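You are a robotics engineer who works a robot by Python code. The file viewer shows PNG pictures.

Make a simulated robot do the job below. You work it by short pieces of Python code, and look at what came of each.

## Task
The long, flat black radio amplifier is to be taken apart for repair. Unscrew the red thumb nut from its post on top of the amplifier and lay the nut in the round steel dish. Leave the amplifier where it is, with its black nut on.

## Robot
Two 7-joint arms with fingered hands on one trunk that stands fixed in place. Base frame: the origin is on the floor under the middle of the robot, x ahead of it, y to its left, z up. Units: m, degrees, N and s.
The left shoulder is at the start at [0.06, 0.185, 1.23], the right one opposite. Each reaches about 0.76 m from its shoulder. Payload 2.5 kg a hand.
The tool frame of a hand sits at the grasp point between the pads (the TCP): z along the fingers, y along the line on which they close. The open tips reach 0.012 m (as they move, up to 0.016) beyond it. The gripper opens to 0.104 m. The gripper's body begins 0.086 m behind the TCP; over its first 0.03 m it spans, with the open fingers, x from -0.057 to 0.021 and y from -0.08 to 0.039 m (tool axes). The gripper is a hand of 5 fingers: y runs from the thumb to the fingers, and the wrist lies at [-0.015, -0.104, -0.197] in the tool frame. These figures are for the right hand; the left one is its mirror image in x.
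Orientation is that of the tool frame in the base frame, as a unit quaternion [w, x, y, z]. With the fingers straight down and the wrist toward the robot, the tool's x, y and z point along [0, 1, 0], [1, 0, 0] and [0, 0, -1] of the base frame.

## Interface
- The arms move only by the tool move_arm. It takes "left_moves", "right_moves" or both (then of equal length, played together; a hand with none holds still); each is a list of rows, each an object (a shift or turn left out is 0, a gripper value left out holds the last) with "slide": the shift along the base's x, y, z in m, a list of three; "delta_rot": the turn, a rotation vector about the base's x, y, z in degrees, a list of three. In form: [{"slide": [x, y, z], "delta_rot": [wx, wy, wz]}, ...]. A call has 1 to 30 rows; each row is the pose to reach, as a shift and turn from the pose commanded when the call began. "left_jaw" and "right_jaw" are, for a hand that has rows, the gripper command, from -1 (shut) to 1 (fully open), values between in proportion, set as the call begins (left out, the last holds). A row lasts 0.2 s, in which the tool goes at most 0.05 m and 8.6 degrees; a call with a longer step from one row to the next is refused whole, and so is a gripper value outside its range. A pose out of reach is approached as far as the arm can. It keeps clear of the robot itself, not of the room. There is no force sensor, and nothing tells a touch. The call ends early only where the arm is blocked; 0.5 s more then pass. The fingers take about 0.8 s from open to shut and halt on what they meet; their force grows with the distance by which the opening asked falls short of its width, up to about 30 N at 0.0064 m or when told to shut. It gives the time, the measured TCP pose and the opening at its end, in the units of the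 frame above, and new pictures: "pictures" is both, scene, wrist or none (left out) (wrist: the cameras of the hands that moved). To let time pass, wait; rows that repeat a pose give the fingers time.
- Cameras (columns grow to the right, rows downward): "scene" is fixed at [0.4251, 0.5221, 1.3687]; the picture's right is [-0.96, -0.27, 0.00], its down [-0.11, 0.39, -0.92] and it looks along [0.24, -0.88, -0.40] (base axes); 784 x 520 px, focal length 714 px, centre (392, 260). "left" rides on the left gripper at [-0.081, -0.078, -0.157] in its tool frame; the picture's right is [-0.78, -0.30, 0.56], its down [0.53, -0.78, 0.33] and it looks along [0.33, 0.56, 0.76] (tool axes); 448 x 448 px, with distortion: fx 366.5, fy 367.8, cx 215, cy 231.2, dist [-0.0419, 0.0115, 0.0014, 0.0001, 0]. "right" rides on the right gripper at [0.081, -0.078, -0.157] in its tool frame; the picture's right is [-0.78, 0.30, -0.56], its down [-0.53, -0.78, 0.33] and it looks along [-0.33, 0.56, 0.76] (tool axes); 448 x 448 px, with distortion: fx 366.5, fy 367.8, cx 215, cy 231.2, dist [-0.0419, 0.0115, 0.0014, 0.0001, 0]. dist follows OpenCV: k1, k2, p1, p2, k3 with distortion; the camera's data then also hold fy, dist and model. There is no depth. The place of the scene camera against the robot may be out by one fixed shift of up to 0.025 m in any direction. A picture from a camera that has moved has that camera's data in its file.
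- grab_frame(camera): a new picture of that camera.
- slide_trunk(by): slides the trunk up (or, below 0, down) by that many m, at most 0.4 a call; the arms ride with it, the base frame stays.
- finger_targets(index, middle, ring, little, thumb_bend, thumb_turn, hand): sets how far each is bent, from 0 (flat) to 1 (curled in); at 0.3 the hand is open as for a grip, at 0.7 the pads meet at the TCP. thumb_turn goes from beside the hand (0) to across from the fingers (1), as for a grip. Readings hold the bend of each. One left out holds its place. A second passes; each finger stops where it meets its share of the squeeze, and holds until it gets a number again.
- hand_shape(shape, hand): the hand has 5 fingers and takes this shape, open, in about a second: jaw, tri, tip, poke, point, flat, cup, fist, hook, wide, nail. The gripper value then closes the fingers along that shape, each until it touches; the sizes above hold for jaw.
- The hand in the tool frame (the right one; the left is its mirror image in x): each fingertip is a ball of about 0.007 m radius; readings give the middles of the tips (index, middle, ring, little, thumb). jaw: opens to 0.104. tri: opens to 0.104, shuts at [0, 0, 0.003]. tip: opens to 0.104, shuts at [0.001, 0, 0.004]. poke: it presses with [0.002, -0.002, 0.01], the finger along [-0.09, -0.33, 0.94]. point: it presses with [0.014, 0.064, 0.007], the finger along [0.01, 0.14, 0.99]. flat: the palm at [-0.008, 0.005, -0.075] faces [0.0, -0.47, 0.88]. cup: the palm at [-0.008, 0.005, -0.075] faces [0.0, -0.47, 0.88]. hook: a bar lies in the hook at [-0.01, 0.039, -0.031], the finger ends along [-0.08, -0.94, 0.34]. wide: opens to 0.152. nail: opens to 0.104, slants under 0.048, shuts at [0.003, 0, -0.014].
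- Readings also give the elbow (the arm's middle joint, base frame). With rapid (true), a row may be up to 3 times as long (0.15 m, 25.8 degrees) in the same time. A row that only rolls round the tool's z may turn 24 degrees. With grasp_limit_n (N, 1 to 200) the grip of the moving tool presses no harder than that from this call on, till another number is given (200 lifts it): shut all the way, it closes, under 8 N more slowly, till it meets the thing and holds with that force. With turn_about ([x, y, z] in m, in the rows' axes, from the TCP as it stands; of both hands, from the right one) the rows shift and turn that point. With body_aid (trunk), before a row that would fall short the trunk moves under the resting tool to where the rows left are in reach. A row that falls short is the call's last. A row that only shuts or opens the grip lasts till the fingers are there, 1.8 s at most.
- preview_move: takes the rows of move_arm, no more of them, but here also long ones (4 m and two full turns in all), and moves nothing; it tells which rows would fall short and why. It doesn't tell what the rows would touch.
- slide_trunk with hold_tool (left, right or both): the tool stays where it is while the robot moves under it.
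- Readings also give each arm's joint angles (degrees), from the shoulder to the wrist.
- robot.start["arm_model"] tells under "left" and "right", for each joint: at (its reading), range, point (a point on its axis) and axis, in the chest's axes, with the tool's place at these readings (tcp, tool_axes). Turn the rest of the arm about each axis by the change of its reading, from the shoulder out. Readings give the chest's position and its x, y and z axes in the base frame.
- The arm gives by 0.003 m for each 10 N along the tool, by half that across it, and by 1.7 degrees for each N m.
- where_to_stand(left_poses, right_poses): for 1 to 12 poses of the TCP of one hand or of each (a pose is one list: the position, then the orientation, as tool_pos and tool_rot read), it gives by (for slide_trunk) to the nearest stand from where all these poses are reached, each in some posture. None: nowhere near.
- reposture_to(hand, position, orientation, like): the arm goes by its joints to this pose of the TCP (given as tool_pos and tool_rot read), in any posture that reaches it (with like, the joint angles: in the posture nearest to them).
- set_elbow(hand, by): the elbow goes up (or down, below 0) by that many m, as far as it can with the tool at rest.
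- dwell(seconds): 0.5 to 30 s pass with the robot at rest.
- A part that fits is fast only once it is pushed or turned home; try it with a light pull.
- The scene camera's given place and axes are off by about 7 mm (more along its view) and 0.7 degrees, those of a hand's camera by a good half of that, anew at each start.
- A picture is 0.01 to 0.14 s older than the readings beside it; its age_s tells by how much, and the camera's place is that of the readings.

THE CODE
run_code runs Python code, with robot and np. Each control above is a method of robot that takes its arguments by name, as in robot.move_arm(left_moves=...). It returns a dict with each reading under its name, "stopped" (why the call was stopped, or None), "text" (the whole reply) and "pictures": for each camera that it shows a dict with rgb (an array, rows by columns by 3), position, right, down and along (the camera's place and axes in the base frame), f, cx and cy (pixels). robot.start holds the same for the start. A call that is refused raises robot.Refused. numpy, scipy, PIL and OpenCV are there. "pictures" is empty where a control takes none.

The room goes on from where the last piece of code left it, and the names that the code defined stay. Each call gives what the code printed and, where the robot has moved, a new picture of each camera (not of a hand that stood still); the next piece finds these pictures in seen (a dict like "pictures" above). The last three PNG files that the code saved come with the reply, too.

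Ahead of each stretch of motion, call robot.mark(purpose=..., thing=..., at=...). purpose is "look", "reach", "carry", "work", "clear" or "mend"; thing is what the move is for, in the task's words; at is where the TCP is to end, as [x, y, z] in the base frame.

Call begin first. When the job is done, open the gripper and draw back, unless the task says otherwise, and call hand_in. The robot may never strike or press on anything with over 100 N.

Request:
begin()

```text
The code runs in /workdir/runs/start0.
clock: 0.0
left_tool_pos: [0.5391, 0.0319, 1.1518]
left_tool_rot: [0.001, 0.707, 0.707, 0.0]
left_finger_gap: 0.1036
left_shape: jaw
left_bend: [0.3, 0.3, 0.3, 0.3, 0.3, 0.97]
left_fingertips: [[-0.0059, 0.0573, 0.0032], [0.0105, 0.0588, 0.0042], [0.028, 0.0593, 0.0002], [0.0436, 0.0562, -0.0186], [-0.0006, -0.0591, 0.0023]]
left_joint angles: [90.2, 18.6, -65.0, 85.2, 54.3, -96.7, 56.6]
left_elbow: [0.3198, 0.2556, 1.2404]
right_tool_pos: [0.4031, -0.3325, 1.1283]
right_tool_rot: [0.0, 0.707, 0.707, 0.0]
right_finger_gap: 0.1037
right_shape: jaw
right_bend: [0.3, 0.3, 0.3, 0.3, 0.3, 0.97]
right_fingertips: [[0.0067, 0.0583, 0.0028], [-0.0099, 0.0589, 0.0037], [-0.0276, 0.0588, -0.0004], [-0.0429, 0.0566, -0.0193], [-0.0001, -0.0583, 0.0021]]
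right_joint angles: [23.0, 81.7, 4.0, 118.7, -102.0, 85.1, -152.1]
right_elbow: [0.094, -0.4531, 1.2031]
trunk travel left (down, up): [-0.625, 0.315]
chest position: [0.0008, -0.0004, 1.2299]
chest axes: [[1.0, 0.0, 0.0], [0.0, 1.0, 0.0], [0.0, 0.0, 1.0]]
at 0 s; pictures: scene, right, left
```

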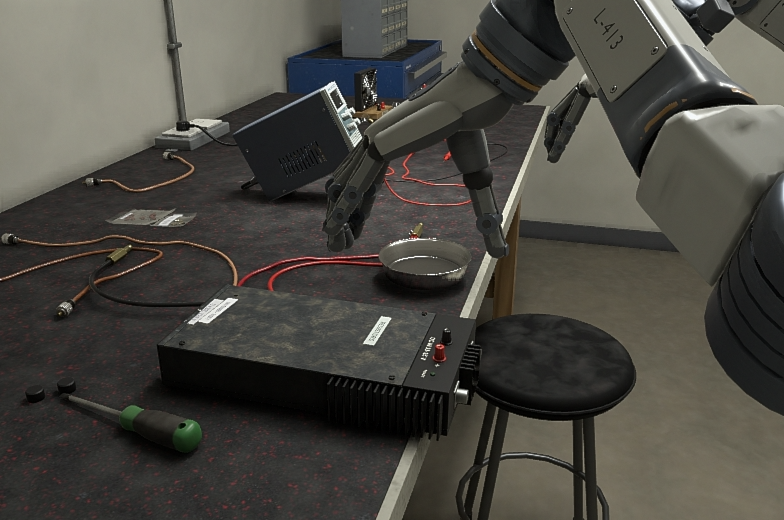

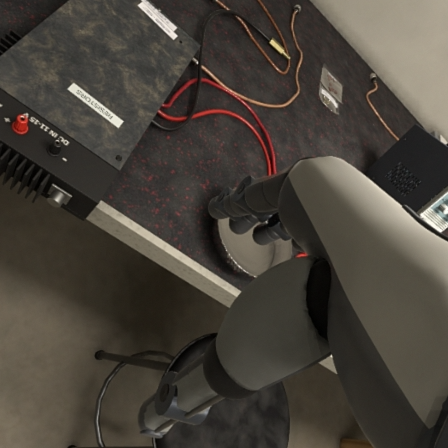

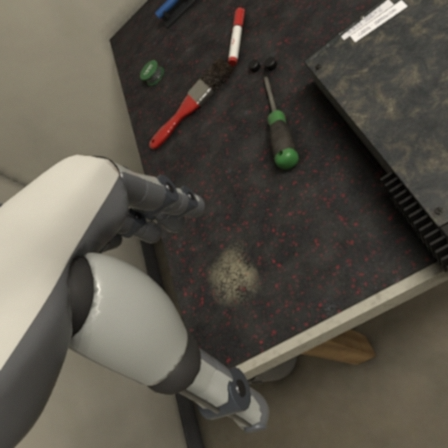

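```python
import numpy as np, cv2
from PIL import Image
S=robot.start
print(S.keys())
for k,v in S.items():
    if k not in('pictures','text'): print(k,v)
for c,p in S['pictures'].items():
    print(c,{k:v for k,v in p.items() if k!='rgb'})
def crop(p,box,name,s=6):
    im=Image.fromarray(np.asarray(p['rgb']).astype(np.uint8)).crop(box)
    im=im.resize((im.width*s,im.height*s),Image.BICUBIC); im.save(name)
P0=S['pictures']
crop(P0['scene'],(360,210,520,430),'a.png',5)
crop(P0['right'],(0,80,130,230),'b.png',7)
```

```text
dict_keys(['stopped', 'text', 'clock', 'left_tool_pos', 'left_tool_rot', 'left_finger_gap', 'left_shape', 'left_bend', 'left_fingertips', 'left_joint angles', 'left_elbow', 'right_tool_pos', 'right_tool_rot', 'right_finger_gap', 'right_shape', 'right_bend', 'right_fingertips', 'right_joint angles', 'right_elbow', 'trunk travel left (down, up)', 'chest position', 'chest axes', 'pictures', 'arm_model'])
stopped None
clock 0.0
left_tool_pos [0.5391, 0.0319, 1.1518]
left_tool_rot [0.001, 0.707, 0.707, 0.0]
left_finger_gap 0.1036
left_shape jaw
left_bend [0.3, 0.3, 0.3, 0.3, 0.3, 0.97]
left_fingertips [[-0.0059, 0.0573, 0.0032], [0.0105, 0.0588, 0.0042], [0.028, 0.0593, 0.0002], [0.0436, 0.0562, -0.0186], [-0.0006, -0.0591, 0.0023]]
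left_joint angles [90.2, 18.6, -65.0, 85.2, 54.3, -96.7, 56.6]
left_elbow [0.3198, 0.2556, 1.2404]
right_tool_pos [0.4031, -0.3325, 1.1283]
right_tool_rot [0.0, 0.707, 0.707, 0.0]
right_finger_gap 0.1037
right_shape jaw
right_bend [0.3, 0.3, 0.3, 0.3, 0.3, 0.97]
right_fingertips [[0.0067, 0.0583, 0.0028], [-0.0099, 0.0589, 0.0037], [-0.0276, 0.0588, -0.0004], [-0.0429, 0.0566, -0.0193], [-0.0001, -0.0583, 0.0021]]
right_joint angles [23.0, 81.7, 4.0, 118.7, -102.0, 85.1, -152.1]
right_elbow [0.094, -0.4531, 1.2031]
trunk travel left (down, up) [-0.625, 0.315]
chest position [0.0008, -0.0004, 1.2299]
chest axes [[1.0, 0.0, 0.0], [0.0, 1.0, 0.0], [0.0, 0.0, 1.0]]
arm_model {'left': {'at': [90.21, 18.65, -64.96, 85.21, 54.33, -96.75, 56.58], 'range': [[-66.0, 170.0], [-23.0, 147.0], [-147.0, 147.0], [2.0, 144.0], [-164.0, 164.0], [-115.0, 115.0], [-172.0, 172.0]], 'point': [[0.06, 0.1262, 0.0], [0.06, 0.185, 0.0], [0.1368, 0.2109, 0.0003], [0.3216, 0.2542, 0.0094], [0.3705, 0.193, 0.044], [0.4352, 0.0465, 0.1188], [0.4683, 0.0465, 0.0749]], 'axis': [[0.0, -1.0, 0.0], [-0.0037, 0.0, 1.0], [-0.9475, -0.3198, -0.0035], [0.1387, -0.4009, -0.9055], [-0.3662, 0.8288, -0.4231], [-0.6666, -0.5509, -0.5022], [-0.6017, 0.0001, 0.7987]], 'slides': [False, False, False, False, False, False, False], 'tcp': [0.5396, 0.0315, -0.0785], 'tool_axes': [[-0.0001, 1.0, -0.0001], [1.0, 0.0001, -0.0001], [-0.0001, -0.0001, -1.0]]}, 'right': {'at': [23.01, 81.7, 3.96, 118.74, -101.98, 85.07, -152.06], 'range': [[-66.0, 170.0], [-23.0, 147.0], [-147.0, 147.0], [2.0, 144.0], [-164.0, 164.0], [-115.0, 115.0], [-172.0, 172.0]], 'point': [[0.06, -0.1262, 0.0], [0.06, -0.185, 0.0], [0.0646, -0.2652, -0.0108], [0.0931, -0.4524, -0.0268], [0.1654, -0.431, 0.0136], [0.2988, -0.3484, 0.0951], [0.3319, -0.3484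, 0.0511]], 'axis': [[0.0, -1.0, 0.0], [-0.9205, 0.0, -0.3908], [0.0564, -0.9895, -0.1329], [-0.4495, -0.144, 0.8816], [0.7546, 0.467, 0.461], [-0.3744, 0.8833, -0.2821], [0.6018, 0.0, -0.7987]], 'slides': [False, False, False, False, False, False, False], 'tcp': [0.4033, -0.3334, -0.1022], 'tool_axes': [[-0.0001, 1.0, -0.0001], [1.0, 0.0001, -0.0001], [-0.0001, -0.0001, -1.0]]}}
scene {'position': array([0.4251, 0.5221, 1.3687]), 'right': array([-0.9638, -0.2666,  0.    ]), 'down': array([-0.1069,  0.3865, -0.9161]), 'along': array([ 0.2442, -0.8829, -0.401 ]), 'f': 714.3, 'cx': 392.0, 'cy': 260.0, 'age_s': 0.115}
right {'position': array([ 0.3258, -0.2517,  1.2843]), 'right': array([ 0.2967, -0.7761,  0.5564]), 'down': array([-0.7767, -0.535 , -0.3324]), 'along': array([ 0.5556, -0.3336, -0.7616]), 'f': 366.5, 'cx': 215.0, 'cy': 231.2, 'fy': 367.8, 'dist': array([-0.0419,  0.0115,  0.0014,  0.0001,  0.    ]), 'model': 'radial', 'age_s': 0.11}
left {'position': array([ 0.4604, -0.052 ,  1.3094]), 'right': array([-0.2956, -0.7768, -0.556 ]), 'down': array([-0.777 ,  0.5342, -0.3332]), 'along': array([ 0.5558,  0.3335, -0.7614]), 'f': 366.5, 'cx': 215.0, 'cy': 231.2, 'fy': 367.8, 'dist': array([-0.0419,  0.0115,  0.0014,  0.0001,  0.    ]), 'model': 'radial', 'age_s': 0.117}
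at 0 s; pictures: a.png, b.png
```

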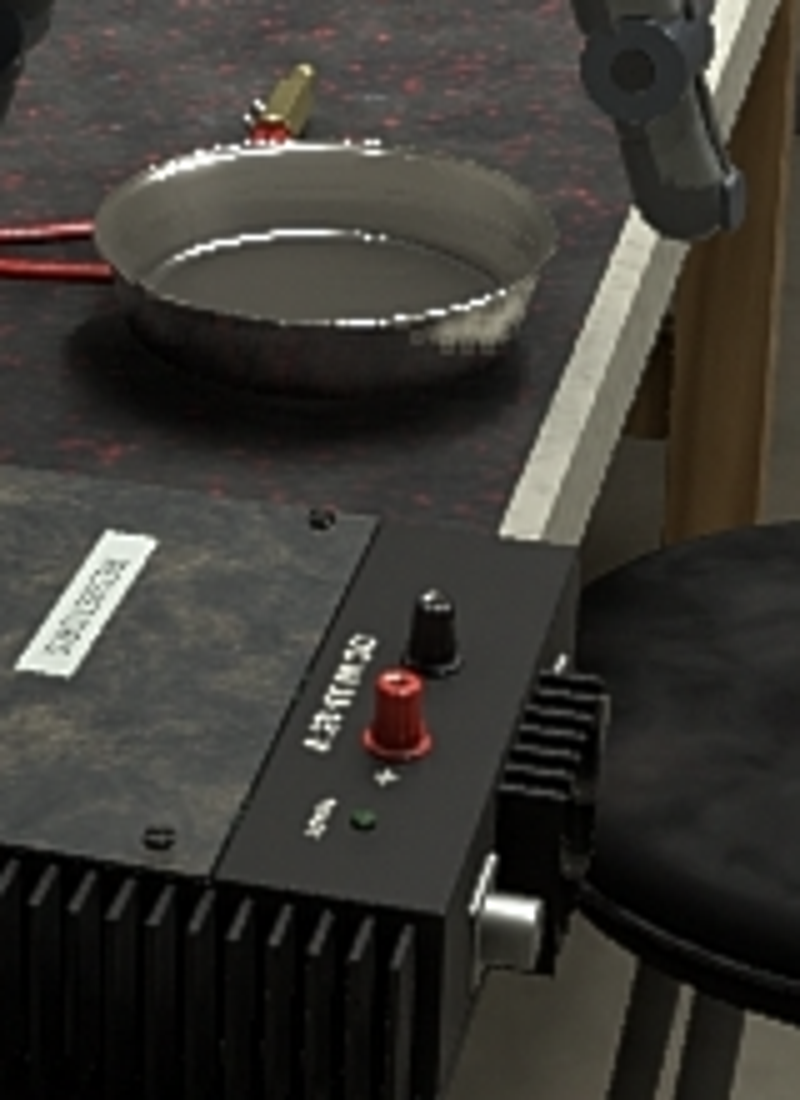

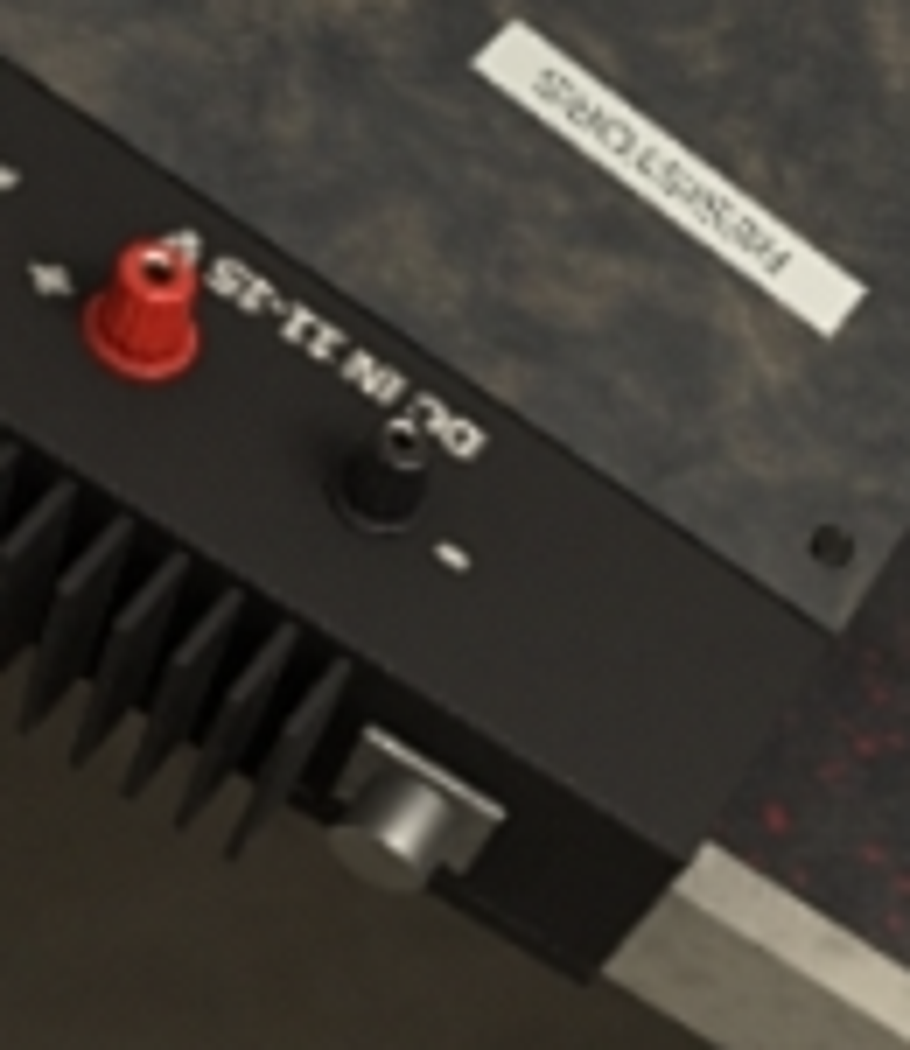

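```python
from scipy.spatial.transform import Rotation as Rot
def ray(p,u,v):
    if 'dist' in p:
        K=np.array([[p['f'],0,p['cx']],[0,p['fy'],p['cy']],[0,0,1]])
        x,y=cv2.undistortPoints(np.array([[[u,v]]],float),K,np.array(p['dist'],float))[0,0]
    else: x,y=(u-p['cx'])/p['f'],(v-p['cy'])/p['f']
    d=x*np.array(p['right'])+y*np.array(p['down'])+np.array(p['along'])
    return np.array(p['position'],float),d/np.linalg.norm(d)
def proj(p,X):
    X=np.array(X,float)-p['position']
    c=np.array([X@p['right'],X@p['down'],X@p['along']])
    if 'dist' in p:
        K=np.array([[p['f'],0,p['cx']],[0,p['fy'],p['cy']],[0,0,1]])
        return cv2.projectPoints(c[None],np.zeros(3),np.zeros(3),K,np.array(p['dist'],float))[0][0,0]
    return np.array([p['cx']+p['f']*c[0]/c[2],p['cy']+p['f']*c[1]/c[2]])
def tri(*rs):
    A=np.zeros((3,3));b=np.zeros(3)
    for o,d in rs:
        M=np.eye(3)-np.outer(d,d);A+=M;b+=M@o
    X=np.linalg.solve(A,b)
    return X,[float(np.linalg.norm(np.cross(X-o,d))) for o,d in rs]
def onz(p,u,v,z):
    o,d=ray(p,u,v);return o+d*(z-o[2])/d[2]
sc,r,l=P0['scene'],P0['right'],P0['left']
pts={'redtop':((360+400/5,210+683/5),(157/7,80+268/7)),
'blacktop':((360+435/5,210+600/5),(403/7,80+440/7)),
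'screw':((360+322/5,210+518/5),(831/7,80+546/7)),
'plus':((360+387/5,210+776/5),(48/7,80+278/7)),
'lab1':((360+17/5,210+668/5),(515/7,80+18/7)),
'lab2':((360+70/5,210+677/5),(472/7,80+63/7)),
'lab3':((360+158/5,210+540/5),(830/7,80+338/7)),
'lab4':((360+108/5,210+530/5),(868/7,80+291/7))}
for k,(a,b) in pts.items():
    X,e=tri(ray(sc,*a),ray(r,*b));print(k,X.round(4),np.round(e,4))
crop(sc,(0,270,260,470),'a.png',4)
crop(l,(230,0,448,290),'b.png',4)
crop(r,(100,0,340,300),'c.png',4)
```

```text
redtop [ 0.5547 -0.1658  0.9528] [0.0056 0.0056]
blacktop [ 0.5541 -0.2043  0.9531] [0.0061 0.0061]
screw [ 0.594  -0.2617  0.9388] [0.007 0.007]
plus [ 0.5541 -0.1524  0.9364] [0.0058 0.0058]
lab1 [ 0.6477 -0.1735  0.9363] [0.0067 0.0067]
lab2 [ 0.6345 -0.1734  0.936 ] [0.0067 0.0067]
lab3 [ 0.6321 -0.2429  0.9364] [0.0072 0.0072]
lab4 [ 0.6454 -0.2435  0.9369] [0.0072 0.0072]
at 0 s; pictures: a.png, b.png, c.png
```

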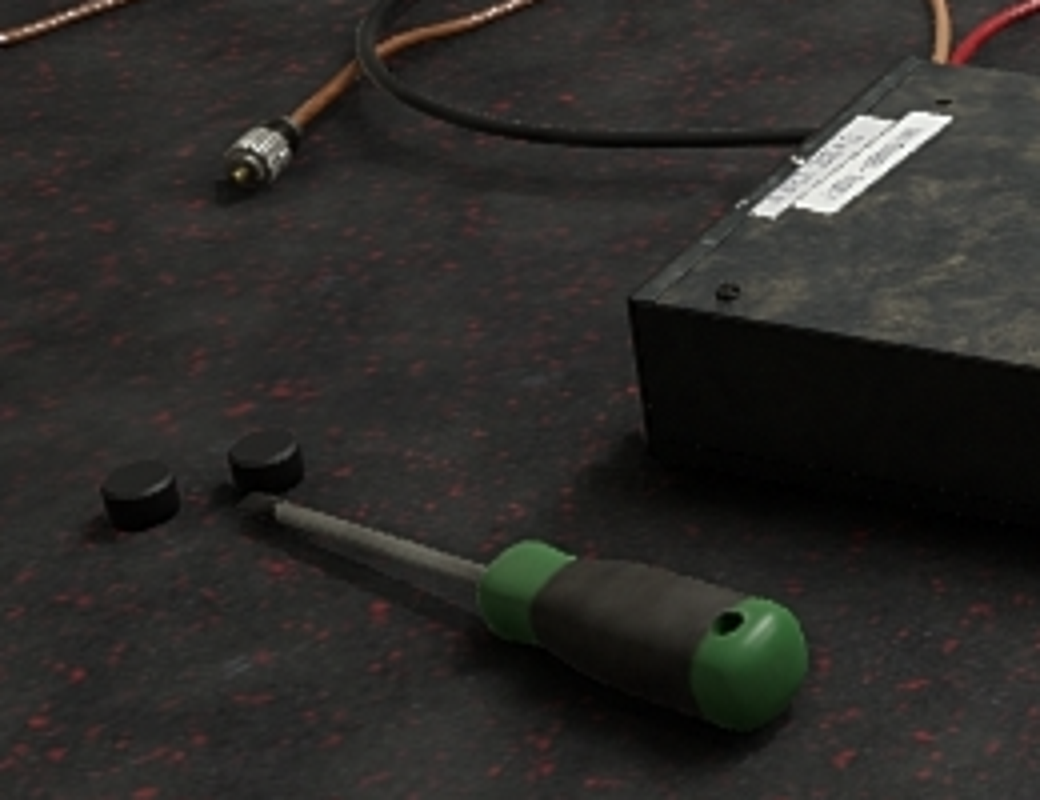

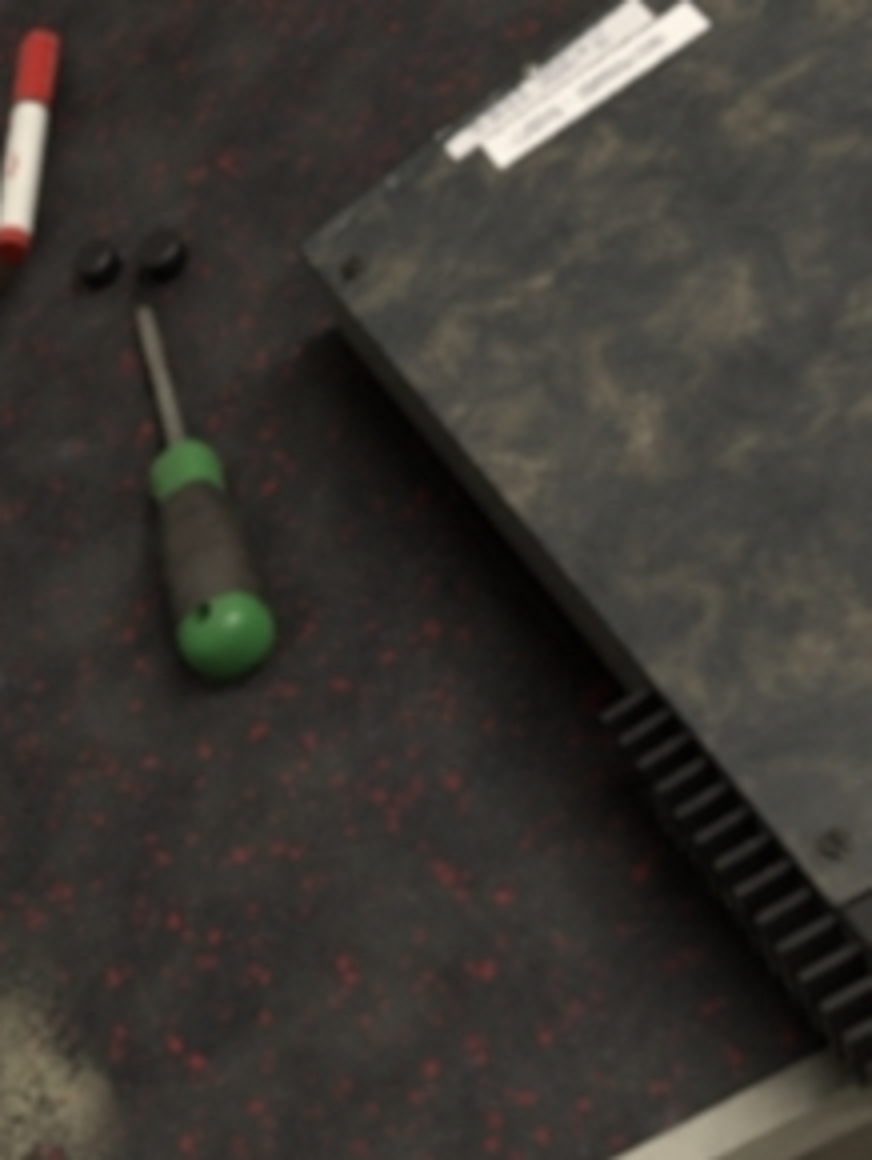

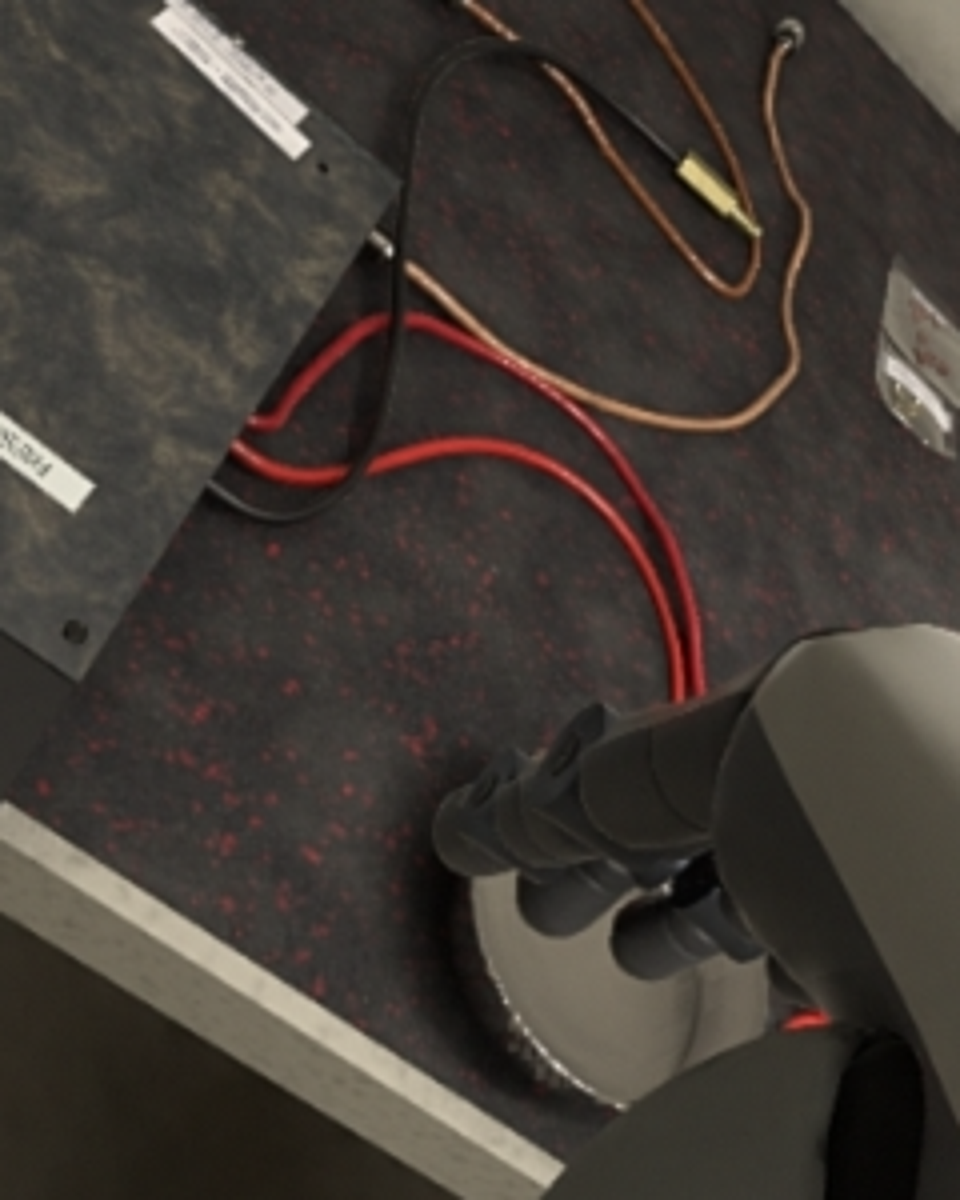

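```python
from scipy.optimize import least_squares
s4=lambda x,y:(x/4,270+y/4); l4=lambda x,y:(230+x/4,y/4); r4=lambda x,y:(100+x/4,y/4)
obs={k:{'s':a,'r':b} for k,(a,b) in pts.items()}
obs.update({'Lnl':{'s':s4(797,208),'l':l4(482,147),'r':r4(168,7)},
'Lnr':{'s':s4(833,214),'l':l4(501,169),'r':r4(151,23)},
'Lfr':{'s':s4(953,117),'l':l4(712,24),'r':r4(295,160)},
'Lfl':{'s':s4(912,112),'l':l4(690,1),'r':r4(311,143)},
'Mnr':{'s':s4(771,218),'l':l4(456,160)},
'Mfl':{'s':s4(860,115),'r':r4(311,110)},
'scn':{'s':s4(728,291),'l':l4(350,268)},
'scf':{'s':(360+158/5,210+837/5),'l':l4(832,845)},
'hole':{'s':s4(728,624),'l':l4(203,610)},
'cap1':{'s':s4(140,480),'l':l4(97,258)},
'cap2':{'s':s4(265,450),'l':l4(162,250)},
'scfar':{'s':s4(944,101),'r':r4(323,167)},
'conn':{'s':(8,239),'r':r4(789,33)},
'plugtip':{'s':(129,248),'r':r4(758,233)},
})
del obs['plugtip']
cams={'s':sc,'r':r,'l':l}
def adj(p,x):
    q=dict(p);R=Rot.from_rotvec(x[3:]).as_matrix()
    q['position']=np.array(p['position'])+x[:3]
    for k in('right','down','along'):q[k]=R@np.array(p[k])
    return q
names=list(obs)
X0=np.array([tri(*[ray(cams[c],*uv) for c,uv in obs[n].items()])[0] for n in names])
flat=['plus','lab1','lab2','lab3','lab4','Lnl','Lnr','Lfr','Lfl','Mnr','Mfl']
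def res(x):
    C={c:adj(cams[c],x[6*i:6*i+6]) for i,c in enumerate('srl')}
    X=x[18:].reshape(-1,3);o=[]
    for n,Xi in zip(names,X):
        for c,uv in obs[n].items():o+=list((proj(C[c],Xi)-uv)/0.5)
    o+=list(x[0:3]/0.012)+list(x[3:6]/np.radians(.5))
    for i in(6,12):o+=list(x[i:i+3]/0.0025)+list(x[i+3:i+6]/np.radians(.3))
    z=np.array([X[names.index(n),2] for n in flat]);o+=list((z-z.mean())/0.0007)
    return np.array(o)
f=least_squares(res,np.r_[np.zeros(18),X0.ravel()],loss='soft_l1')
print(f.cost);x=f.x
for i,c in enumerate('srl'):print(c,x[6*i:6*i+3].round(4),np.degrees(x[6*i+3:6*i+6]).round(2))
for n,Xi in zip(names,x[18:].reshape(-1,3)):print(n,Xi.round(4))
cov=np.linalg.inv(f.jac.T@f.jac);print(np.sqrt(np.diag(cov))[18:21])
scA=adj(sc,x[:6]);rA=adj(r,x[6:12]);xs=x[:6].copy()
```

```text
9.091238432109636
s [ 0.0045  0.0034 -0.0035] [ 0.22  0.69 -0.15]
r [ 0.0023 -0.001   0.0049] [-0.14 -0.03 -0.11]
l [-0.0029  0.0008 -0.0037] [0.22 0.2  0.07]
redtop [ 0.558  -0.165   0.9463]
blacktop [ 0.5574 -0.2044  0.9462]
screw [ 0.5977 -0.2633  0.9313]
plus [ 0.5572 -0.1514  0.9298]
lab1 [ 0.6515 -0.1734  0.9298]
lab2 [ 0.6382 -0.1732  0.9296]
lab3 [ 0.6359 -0.244   0.9295]
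lab4 [ 0.6494 -0.2447  0.9298]
Lnl [ 0.8636 -0.1656  0.9301]
Lnr [ 0.8504 -0.1651  0.9298]
Lfr [ 0.844  -0.2343  0.93  ]
Lfl [ 0.8591 -0.2355  0.9297]
Mnr [ 0.8674 -0.1576  0.9298]
Mfl [ 0.8747 -0.2278  0.93  ]
scn [ 0.8549 -0.1112  0.9322]
scf [ 0.5993 -0.1099  0.932 ]
hole [ 0.7992 -0.0087  0.8992]
cap1 [ 1.0167 -0.0458  0.878 ]
cap2 [ 0.992  -0.0693  0.8781]
scfar [ 0.8519 -0.2439  0.9303]
conn [ 1.3947 -0.43    0.8746]
[0.00442085 0.0027313  0.00758344]
at 0 s; pictures: none, as the robot has not moved
```

```python
a5=lambda x,y:(360+x/5,210+y/5)
rim=[a5(95,228),a5(557,240),a5(330,143),a5(330,326),a5(150,175),a5(480,307),a5(200,303),a5(500,180)]
rimr=[r4(471,900),r4(482,965),r4(520,1035),r4(570,1080),r4(620,1106)]
def dres(x):
    o=[np.linalg.norm(onz(scA,*uv,x[2])[:2]-x[:2])-x[3] for uv in rim]
    o+=[np.linalg.norm(onz(rA,*uv,x[2])[:2]-x[:2])-x[3] for uv in rimr]
    return o
g=least_squares(dres,[.63,-.42,.9,.06]);print(g.x.round(4),np.round(g.fun,4))
print('floor',onz(scA,*a5(325,232),0.871))
NUT=np.array([0.558,-0.165,0.942])
p0=np.array(S['right_tool_pos'])
for a0 in(-110,-90,-70,-50):
    rows=[{'slide':list(NUT-p0+[0,0,.06]),'delta_rot':[0,0,a0]}]+[{'slide':list(NUT-p0),'delta_rot':[0,0,a]} for a in range(a0,150,10)]
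    R_=robot.preview_move(right_moves=rows[:30]);print(a0,R_['text'])
```

```text
[ 0.6454 -0.4811  0.9145  0.0713] [ 0.0021  0.0002  0.0001  0.0002 -0.0008  0.0002 -0.0018 -0.0006 -0.0013
  0.0009  0.0013 -0.0002 -0.0005]
floor [ 0.66686068 -0.57555604  0.871     ]
-110 right hand would fall short: row 2, 17, 18, 19, 20, 21, 22, 23, 24, 25, 26, 27 (row 2: the arm is stretched; short by 0.051 m and 1.0 degrees; no clear posture reaches the last pose from here; it does with the tool turned by [3.0, -30.0, 0.0] degrees about the base axes; with body_aid the robot looks for a place from which the rows are in reach)
right fingertips at the last pose, as now bent (base frame): [[0.51, -0.133, 0.939], [0.52, -0.12, 0.938], [0.531, -0.107, 0.942], [0.542, -0.096, 0.961], [0.603, -0.204, 0.94]]
-90 right hand would fall short: row 15, 16, 17, 18, 19, 20, 21, 22, 23, 24, 25 (row 15: joint 7 at its end (1 is at the shoulder); short by 0.002 m and 8.0 degrees; no clear posture reaches the last pose from here; it does with the tool turned by [3.0, -30.0, 0.0] degrees about the base axes; with body_aid the robot looks for a place from which the rows are in reach)
right fingertips at the last pose, as now bent (base frame): [[0.51, -0.133, 0.939], [0.52, -0.12, 0.938], [0.531, -0.107, 0.942], [0.542, -0.096, 0.961], [0.603, -0.204, 0.94]]
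-70 right hand would fall short: row 13, 14, 15, 16, 17, 18, 19, 20, 21, 22, 23 (row 13: joint 7 at its end (1 is at the shoulder); short by 0.002 m and 8.0 degrees; no clear posture reaches the last pose from here; it does with the tool turned by [3.0, -30.0, 0.0] degrees about the base axes; with body_aid the robot looks for a place from which the rows are in reach)
right fingertips at the last pose, as now bent (base frame): [[0.51, -0.133, 0.939], [0.52, -0.12, 0.938], [0.531, -0.107, 0.942], [0.542, -0.096, 0.961], [0.603, -0.204, 0.94]]
-50 right hand would fall short: row 11, 12, 13, 14, 15, 16, 17, 18, 19, 20, 21 (row 11: joint 7 at its end (1 is at the shoulder); short by 0.002 m and 8.0 degrees; no clear posture reaches the last pose from here; it does with the tool turned by [3.0, -30.0, 0.0] degrees about the base axes; with body_aid the robot looks for a place from which the rows are in reach)
right fingertips at the last pose, as now bent (base frame): [[0.51, -0.133, 0.939], [0.52, -0.12, 0.938], [0.531, -0.107, 0.942], [0.542, -0.096, 0.961], [0.603, -0.204, 0.94]]
at 0 s; pictures: scene
```

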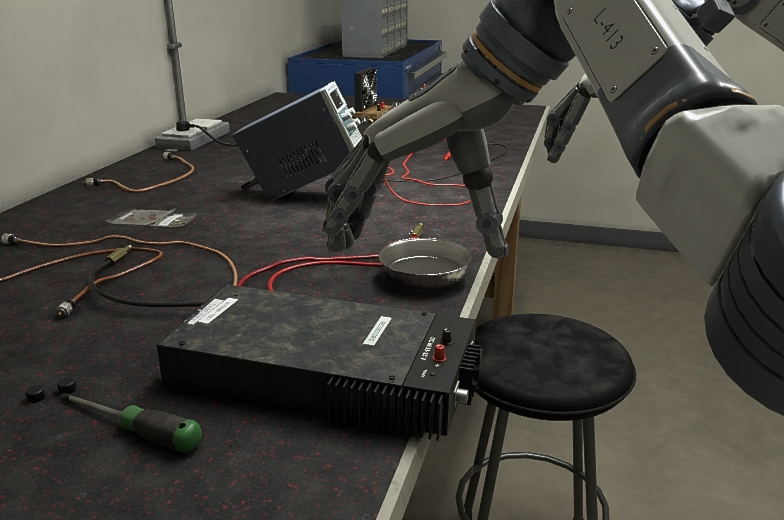

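```python
AM=S['arm_model']
def fk(q,hand='right',chest=np.array([0.0,0,1.23]),full=False):
    m=AM[hand];R=np.eye(3);t=np.zeros(3);P=[]
    for i in range(7):
        a=np.array(m['axis'][i]);a/=np.linalg.norm(a);p=np.array(m['point'][i])
        P.append(R@p+t+chest)
        Ri=Rot.from_rotvec(a*np.radians(q[i]-m['at'][i])).as_matrix()
        t=t+R@(p-Ri@p);R=R@Ri
    pos=R@np.array(m['tcp'])+t+chest;T=R@np.array(m['tool_axes']).T
    return (pos,T,P) if full else (pos,T)
RD=np.array([[0,1,0],[1,0,0],[0,0,-1.]]).T
def Rz(a):return Rot.from_euler('z',a,degrees=True).as_matrix()
def ik(pos,T,q0,hand='right',chest=np.array([0,0,1.23])):
    rg=np.array(AM[hand]['range'])
    def e(q):
        p,R=fk(q,hand,chest)
        return np.r_[(p-pos)*1000,np.degrees(Rot.from_matrix(R@T.T).as_rotvec())*3,(q-q0)*0.01]
    s=least_squares(e,np.clip(q0,rg[:,0]+2.1,rg[:,1]-2.1),bounds=(rg[:,0]+2,rg[:,1]-2))
    return s.x,np.linalg.norm(s.fun[:6])
q0=np.array(S['right_joint angles'])
qf=q0.copy();qf[4]+=180;qf[5]*=-1;qf[6]+=180
for nm,qs in(('now',q0),('flip',qf)):
  for dz in (0,-0.1):
    ch=np.array([0,0,1.23+dz])
    print(nm,dz)
    qm,_=ik(NUT,RD,qs,chest=ch)
    for seq in (range(0,-121,-20),range(20,121,20)):
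        q=qm
        for a in seq:
            q,e=ik(NUT,Rz(a)@RD,q,chest=ch);print('  ',a,q.round(0),round(e,1),fk(q,chest=ch,full=True)[2][3].round(2))
```

```text
now 0
   0 [  44.   30.  -38.   90. -152.   78. -147.] 0.0 [ 0.24 -0.31  1.07]
   -20 [  47.   26.  -43.   89. -162.   88. -125.] 0.0 [ 0.25 -0.29  1.07]
   -40 [  55.   24.  -55.   82. -162.   97. -102.] 0.0 [ 0.27 -0.28  1.09]
   -60 [  60.   17.  -58.   71. -162.  106.  -85.] 0.0 [ 0.29 -0.25  1.11]
   -80 [  64.    8.  -57.   55. -162.  111.  -72.] 0.0 [ 0.31 -0.21  1.12]
   -100 [  72.   -3.  -54.   27. -162.  109.  -60.] 0.0 [ 0.32 -0.15  1.16]
   -120 [  78.   -9.  -53.    9. -157.  106.  -47.] 15.9 [ 0.32 -0.13  1.19]
   20 [  46.   34.  -39.   86. -134.   69. -170.] 0.0 [ 0.24 -0.33  1.08]
   40 [ 100.   42. -127.   85.  -90.   24. -170.] 19.3 [ 0.27 -0.35  1.26]
   60 [ 110.   36. -145.   91.  -96.    7. -170.] 55.3 [ 0.28 -0.34  1.29]
   80 [ 108.   38. -145.   93. -115.    2. -170.] 87.9 [ 0.27 -0.34  1.28]
   100 [  78.   15. -145.    4. -162.  -90. -118.] 50.5 [ 0.31 -0.24  1.16]
   120 [  77.   15. -145.    4. -162.  -95. -132.] 74.3 [ 0.31 -0.24  1.16]
now -0.1
   0 [  57.   31.  -37.   93. -144.   91. -147.] 0.0 [ 0.27 -0.31  1.01]
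   -20 [  58.   26.  -40.   92. -156.  101. -128.] 0.0 [ 0.28 -0.29  1.01]
   -40 [  63.   21.  -45.   86. -162.  110. -111.] 0.0 [ 0.3  -0.27  1.02]
   -60 [  78.   21.  -68.   75. -144.  113.  -83.] 0.0 [ 0.31 -0.26  1.08]
   -80 [  88.   14.  -85.   59. -126.  113.  -63.] 0.0 [ 0.33 -0.23  1.12]
   -100 [  93.    3.  -96.   36. -113.  113.  -54.] 0.0 [ 0.33 -0.18  1.14]
   -120 [  92.   -8. -105.    9. -102.  113.  -50.] 11.6 [ 0.32 -0.13  1.14]
   20 [  57.   33.  -34.   89. -131.   84. -169.] 0.0 [ 0.26 -0.32  1.02]
   40 [ 105.   48. -111.   90.  -90.   43. -170.] 24.3 [ 0.25 -0.37  1.17]
   60 [ 125.   40. -142.   99.  -90.   18. -170.] 67.1 [ 0.25 -0.35  1.24]
   80 [ 124.   41. -145.  103. -106.   11. -170.] 103.5 [ 0.24 -0.35  1.24]
   100 [ 121.   43. -145.  104. -126.    3. -170.] 137.5 [ 0.25 -0.36  1.22]
   120 [  88.   15. -145.    4. -162. -105. -123.] 74.2 [ 0.32 -0.25  1.1 ]
flip 0
   0 [ 44.  30. -38.  90.  28. -78.  33.] 0.0 [ 0.24 -0.31  1.07]
   -20 [ 45.  24. -39.  89.  15. -89.  52.] 0.0 [ 0.25 -0.28  1.06]
   -40 [ 47.  17. -40.  82.   5. -99.  68.] 0.0 [ 0.26 -0.25  1.06]
   -60 [  51.    9.  -39.   71.   -2. -107.   82.] 0.0 [ 0.28 -0.22  1.07]
   -80 [  57.    2.  -37.   55.   -6. -112.   97.] 0.0 [ 0.3  -0.18  1.1 ]
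   -100 [  68.   -7.  -32.   27.   -6. -110.  114.] 0.0 [ 0.31 -0.14  1.15]
   -120 [  77.  -10.  -30.    9.   -1. -106.  131.] 15.9 [ 0.32 -0.13  1.19]
   20 [ 45.  33. -36.  86.  44. -70.   9.] 0.0 [ 0.24 -0.32  1.08]
   40 [ 48.  32. -34.  77.  60. -70. -20.] 0.0 [ 0.24 -0.32  1.08]
   60 [ 53.  28. -33.  62.  71. -77. -48.] 0.0 [ 0.26 -0.3   1.1 ]
   80 [ 63.  22. -34.  41.  76. -86. -75.] 0.0 [ 0.29 -0.28  1.13]
   100 [  77.   11.  -39.    9.   76.  -92. -107.] 7.9 [ 0.32 -0.23  1.18]
   120 [  78.    9.  -45.    9.   76.  -98. -122.] 26.0 [ 0.33 -0.22  1.19]
flip -0.1
   0 [ 57.  31. -37.  93.  36. -91.  33.] 0.0 [ 0.27 -0.31  1.01]
   -20 [  58.   26.  -40.   92.   24. -101.   52.] 0.0 [ 0.28 -0.29  1.01]
   -40 [  61.   19.  -42.   86.   15. -111.   67.] 0.0 [ 0.29 -0.26  1.02]
   -60 [  78.   21.  -68.   75.   36. -113.   97.] 0.0 [ 0.31 -0.26  1.08]
   -80 [  88.   14.  -85.   59.   54. -113.  117.] 0.0 [ 0.33 -0.23  1.12]
   -100 [  93.    3.  -96.   36.   67. -113.  126.] 0.0 [ 0.33 -0.18  1.14]
   -120 [  92.   -8. -106.    9.   79. -113.  131.] 11.6 [ 0.32 -0.13  1.14]
   20 [ 57.  33. -34.  89.  49. -84.  11.] 0.0 [ 0.26 -0.32  1.02]
   40 [ 58.  33. -32.  80.  62. -84. -15.] 0.0 [ 0.27 -0.32  1.02]
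   60 [ 63.  29. -31.  66.  72. -89. -40.] 0.0 [ 0.28 -0.31  1.04]
   80 [ 71.  23. -33.  47.  77. -97. -66.] 0.0 [ 0.3  -0.28  1.07]
   100 [  88.   11.  -37.    9.   74. -102. -100.] 3.4 [ 0.33 -0.23  1.13]
   120 [  89.   10.  -44.    9.   77. -108. -116.] 22.2 [ 0.33 -0.22  1.14]
at 0 s; pictures: none, as the robot has not moved
```

```python
pre=NUT+[-0.01,-0.015,0.09]
for a in (0,-30,-60):
    qt,e=ik(pre,Rz(a)@RD,np.array([50,20,-39,80,10,-95,60.]));print(a,qt.round(0),e)
    for s in np.linspace(0,1,9):
        p,T,P=fk(q0+(qt-q0)*s,full=True);print('   ',p.round(2),T[:,2].round(2),'wrist',P[5].round(2),'cam',(p+T@[.081,-.078,-.157]).round(2))
print([m for m in dir(robot) if not m.startswith('_')])
rows=[{'slide':list(NUT-p0+[0,0,.06]),'delta_rot':[0,0,-90]}]+[{'slide':list(NUT-p0),'delta_rot':[0,0,a]} for a in list(range(-95,30,10))+[28,30,32,34,36,38]]
R_=robot.preview_move(right_moves=rows);print(R_['text']);print({k:v for k,v in R_.items() if k not in('text','pictures')})
```

```text
0 [ 51.  31. -32.  96.  34. -92.  30.] 0.0020094146644082968
    [ 0.4  -0.33  1.13] [ 0. -0. -1.] wrist [ 0.3  -0.35  1.33] cam [ 0.33 -0.25  1.28]
    [ 0.44 -0.22  1.18] [ 0.11  0.69 -0.71] wrist [ 0.32 -0.35  1.31] cam [ 0.35 -0.26  1.35]
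    [ 0.46 -0.17  1.29] [0.12 0.99 0.02] wrist [ 0.33 -0.35  1.29] cam [ 0.38 -0.32  1.38]
    [ 0.49 -0.2   1.38] [0.19 0.67 0.72] wrist [ 0.35 -0.34  1.27] cam [ 0.42 -0.38  1.34]
    [ 0.54 -0.28  1.4 ] [ 0.39 -0.03  0.92] wrist [ 0.38 -0.32  1.25] cam [ 0.46 -0.39  1.26]
    [ 0.6  -0.34  1.33] [ 0.64 -0.59  0.5 ] wrist [ 0.4  -0.3   1.24] cam [ 0.48 -0.33  1.18]
    [ 0.63 -0.33  1.22] [ 0.71 -0.67 -0.23] wrist [ 0.41 -0.27  1.23] cam [ 0.47 -0.24  1.15]
    [ 0.61 -0.27  1.1 ] [ 0.46 -0.37 -0.81] wrist [ 0.43 -0.24  1.23] cam [ 0.47 -0.16  1.17]
    [ 0.55 -0.18  1.03] [-0. -0. -1.] wrist [ 0.44 -0.2   1.23] cam [ 0.47 -0.1   1.19]
-30 [  54.   23.  -36.   93.   15. -107.   56.] 0.0006839917399456473
    [ 0.4  -0.33  1.13] [ 0. -0. -1.] wrist [ 0.3  -0.35  1.33] cam [ 0.33 -0.25  1.28]
    [ 0.45 -0.22  1.18] [ 0.15  0.72 -0.68] wrist [ 0.32 -0.35  1.3 ] cam [ 0.36 -0.26  1.35]
    [ 0.48 -0.17  1.29] [0.18 0.98 0.1 ] wrist [ 0.34 -0.35  1.28] cam [ 0.39 -0.33  1.37]
    [ 0.51 -0.22  1.38] [0.24 0.55 0.8 ] wrist [ 0.36 -0.33  1.26] cam [ 0.43 -0.39  1.33]
    [ 0.55 -0.3   1.39] [ 0.4  -0.21  0.89] wrist [ 0.39 -0.31  1.24] cam [ 0.47 -0.38  1.24]
    [ 0.6  -0.35  1.32] [ 0.58 -0.73  0.36] wrist [ 0.41 -0.28  1.23] cam [ 0.49 -0.3   1.17]
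    [ 0.63 -0.34  1.2 ] [ 0.59 -0.72 -0.37] wrist [ 0.43 -0.24  1.23] cam [ 0.5  -0.2   1.16]
    [ 0.61 -0.26  1.1 ] [ 0.36 -0.36 -0.86] wrist [ 0.44 -0.19  1.23] cam [ 0.51 -0.12  1.18]
    [ 0.55 -0.18  1.03] [-0. -0. -1.] wrist [ 0.45 -0.14  1.23] cam [ 0.52 -0.07  1.19]
-60 [  76.   25.  -68.   80.   36. -113.   99.] 0.007837902364297286
    [ 0.4  -0.33  1.13] [ 0. -0. -1.] wrist [ 0.3  -0.35  1.33] cam [ 0.33 -0.25  1.28]
    [ 0.46 -0.21  1.18] [ 0.13  0.78 -0.61] wrist [ 0.33 -0.36  1.3 ] cam [ 0.37 -0.27  1.35]
    [ 0.5  -0.18  1.29] [0.21 0.94 0.26] wrist [ 0.36 -0.35  1.27] cam [ 0.42 -0.34  1.36]
    [ 0.55 -0.22  1.37] [0.4  0.36 0.84] wrist [ 0.39 -0.33  1.25] cam [ 0.48 -0.38  1.28]
    [ 0.61 -0.29  1.34] [ 0.67 -0.36  0.65] wrist [ 0.42 -0.3   1.24] cam [ 0.51 -0.33  1.19]
    [ 0.66 -0.3   1.25] [ 0.77 -0.63 -0.06] wrist [ 0.44 -0.25  1.23] cam [ 0.51 -0.22  1.15]
    [ 0.66 -0.27  1.14] [ 0.58 -0.44 -0.69] wrist [ 0.46 -0.2   1.22] cam [ 0.53 -0.13  1.17]
    [ 0.62 -0.21  1.07] [ 0.25 -0.14 -0.96] wrist [ 0.48 -0.15  1.23] cam [ 0.56 -0.08  1.19]
    [ 0.55 -0.18  1.03] [ 0.  0. -1.] wrist [ 0.48 -0.1   1.23] cam [ 0.58 -0.07  1.19]
['Refused', 'start']
right hand would fall short: row 19, 20 (row 19: joint 7 at its end (1 is at the shoulder); short by 0.001 m and 4.0 degrees; another posture of the arm reaches the last pose; with body_aid the robot looks for a place from which the rows are in reach)
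right fingertips at the last pose, as now bent (base frame): [[0.6, -0.125, 0.939], [0.611, -0.138, 0.938], [0.622, -0.152, 0.942], [0.63, -0.165, 0.961], [0.512, -0.202, 0.94]]
{'stopped': None, 'right hand would fall short': 'row 19, 20 (row 19: joint 7 at its end (1 is at the shoulder); short by 0.001 m and 4.0 degrees; another posture of the arm reaches the last pose; with body_aid the robot looks for a place from which the rows are in reach)', 'right fingertips at the last pose, as now bent (base frame)': [[0.6, -0.125, 0.939], [0.611, -0.138, 0.938], [0.622, -0.152, 0.942], [0.63, -0.165, 0.961], [0.512, -0.202, 0.94]]}
at 0 s; pictures: scene
```

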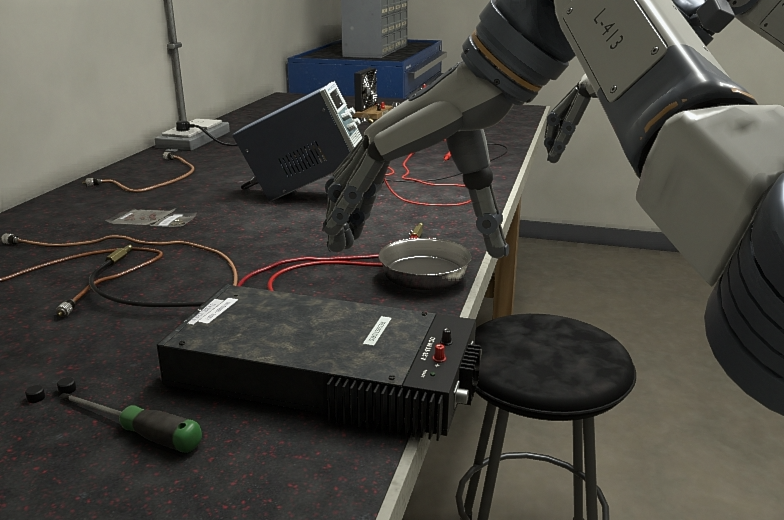

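```python
def show(R_,h='right'):
    print('t',R_['clock'],'stopped',R_['stopped'])
    T=Rq(R_[h+'_tool_rot']);e=Rot.from_matrix(T@RD.T).as_rotvec(degrees=True)
    print(' pos',R_[h+'_tool_pos'],'rot',e.round(2),'gap',R_[h+'_finger_gap'],'bend',R_[h+'_bend'])
    print(' tips',R_[h+'_fingertips']);print(' q',R_[h+'_joint angles'],'chest',R_['chest position'])
def Rq(q):return Rot.from_quat([q[1],q[2],q[3],q[0]]).as_matrix()
cmd={'p':p0.copy(),'a':0.0}
def rows_to(p,a,n=None,ease=True,vs=0.04,va=8.0):
    d=np.array(p)-cmd['p'];da=a-cmd['a']
    if n is None:n=int(max(1,np.ceil(max(np.linalg.norm(d)/vs,abs(da)/va))))
    return [{'slide':[float(v) for v in d*s],'delta_rot':[0,0,float(da*s)]} for s in np.arange(1,n+1)/n]
def go(p,a,rows=None,**kw):
    if rows is None: rows=rows_to(p,a,kw.pop('n',None))
    R_=robot.move_arm(right_moves=rows,**kw)
    cmd['p']=np.array(p,float);cmd['a']=a;show(R_);return R_
W1=np.array([0.530,-0.195,1.02])
print(robot.preview_move(right_moves=rows_to(W1,-45))['text'])
robot.mark(purpose='reach',thing='red thumb nut',at=[0.558,-0.165,0.944])
R_=robot.hand_shape(shape='tip',hand='right');show(R_)
R1=go(W1,-45,right_jaw=-0.5,pictures='both')
```

```text
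every row is in reach
right fingertips at the last pose, as now bent (base frame): [[0.575, -0.233, 1.017], [0.564, -0.245, 1.016], [0.552, -0.257, 1.02], [0.54, -0.267, 1.039], [0.488, -0.154, 1.018]]
t 0.9 stopped None
 pos [0.4031, -0.3325, 1.1283] rot [0. 0. 0.] gap 0.1032 bend [0.31, 0.9, 0.92, 0.92, 0.3, 0.97]
 tips [[0.0012, 0.058, 0.0033], [-0.0086, -0.0036, -0.0413], [-0.0245, -0.0075, -0.0493], [-0.0365, -0.0103, -0.0553], [-0.0001, -0.0583, 0.0021]]
 q [23.0, 81.7, 4.0, 118.8, -102.0, 85.1, -152.0] chest [0.0008, -0.0004, 1.2299]
t 2.9 stopped None
 pos [0.5312, -0.1948, 1.019] rot [  0.    -0.17 -45.08] gap 0.0261 bend [0.6, 0.93, 0.95, 0.96, 0.6, 1.0]
 tips [[0.0018, 0.02, 0.0038], [-0.0089, -0.0045, -0.0472], [-0.0245, -0.0077, -0.055], [-0.0362, -0.0085, -0.0618], [0.0004, -0.021, 0.0026]]
 q [69.2, 34.7, -63.6, 94.5, -145.0, 107.0, -92.3] chest [0.0008, -0.0003, 1.2296]
at 3 s; pictures: scene, right
```

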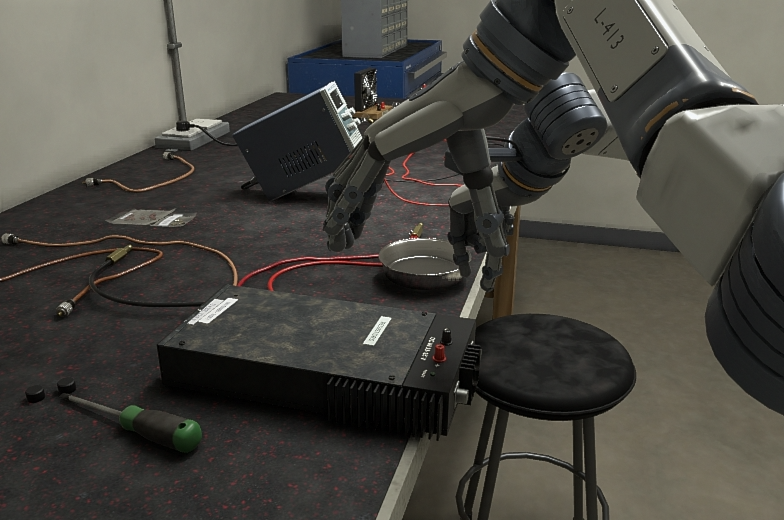

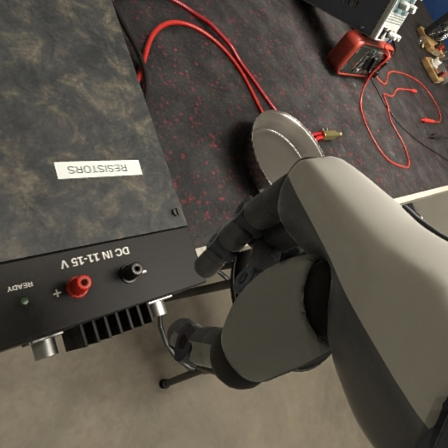

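```python
P1=seen.copy();r1=P1['right'];print({k:v for k,v in r1.items() if k!='rgb'})
crop(r1,(10,140,200,330),'a.png',6)
crop(r1,(150,90,350,390),'b.png',4)
crop(P1['scene'],(420,210,520,380),'c.png',6)
for X in([.558,-.165,.9463],[.5574,-.2044,.9462]):print((proj(r1,X)-[10,140])*6)
T1=Rq(R1['right_tool_rot']);tp=np.array(R1['right_tool_pos'])
for i in(0,4):
    X=tp+T1@R1['right_fingertips'][i];print(X,(proj(r1,X)-[150,90])*4,(proj(scA,X)-[420,210])*6)
```

```text
{'position': array([ 0.5323, -0.0831,  1.1764]), 'right': array([-0.3406, -0.7581,  0.5562]), 'down': array([-0.9265,  0.17  , -0.3357]), 'along': array([ 0.1599, -0.6297, -0.7602]), 'f': 366.5, 'cx': 215.0, 'cy': 231.2, 'fy': 367.8, 'dist': array([-0.0419,  0.0115,  0.0014,  0.0001,  0.    ]), 'model': 'radial', 'age_s': 0.118}
[521.76953058 923.82661184]
[846.37662957 835.49284938]
[ 0.54660733 -0.20769431  1.01525422] [259.6594557  707.10918436] [236.63330975 403.39779016]
[ 0.51666099 -0.17965104  1.01634558] [174.71375486 987.31692887] [370.63464632 481.10309116]
at 3 s; pictures: a.png, b.png, c.png
```

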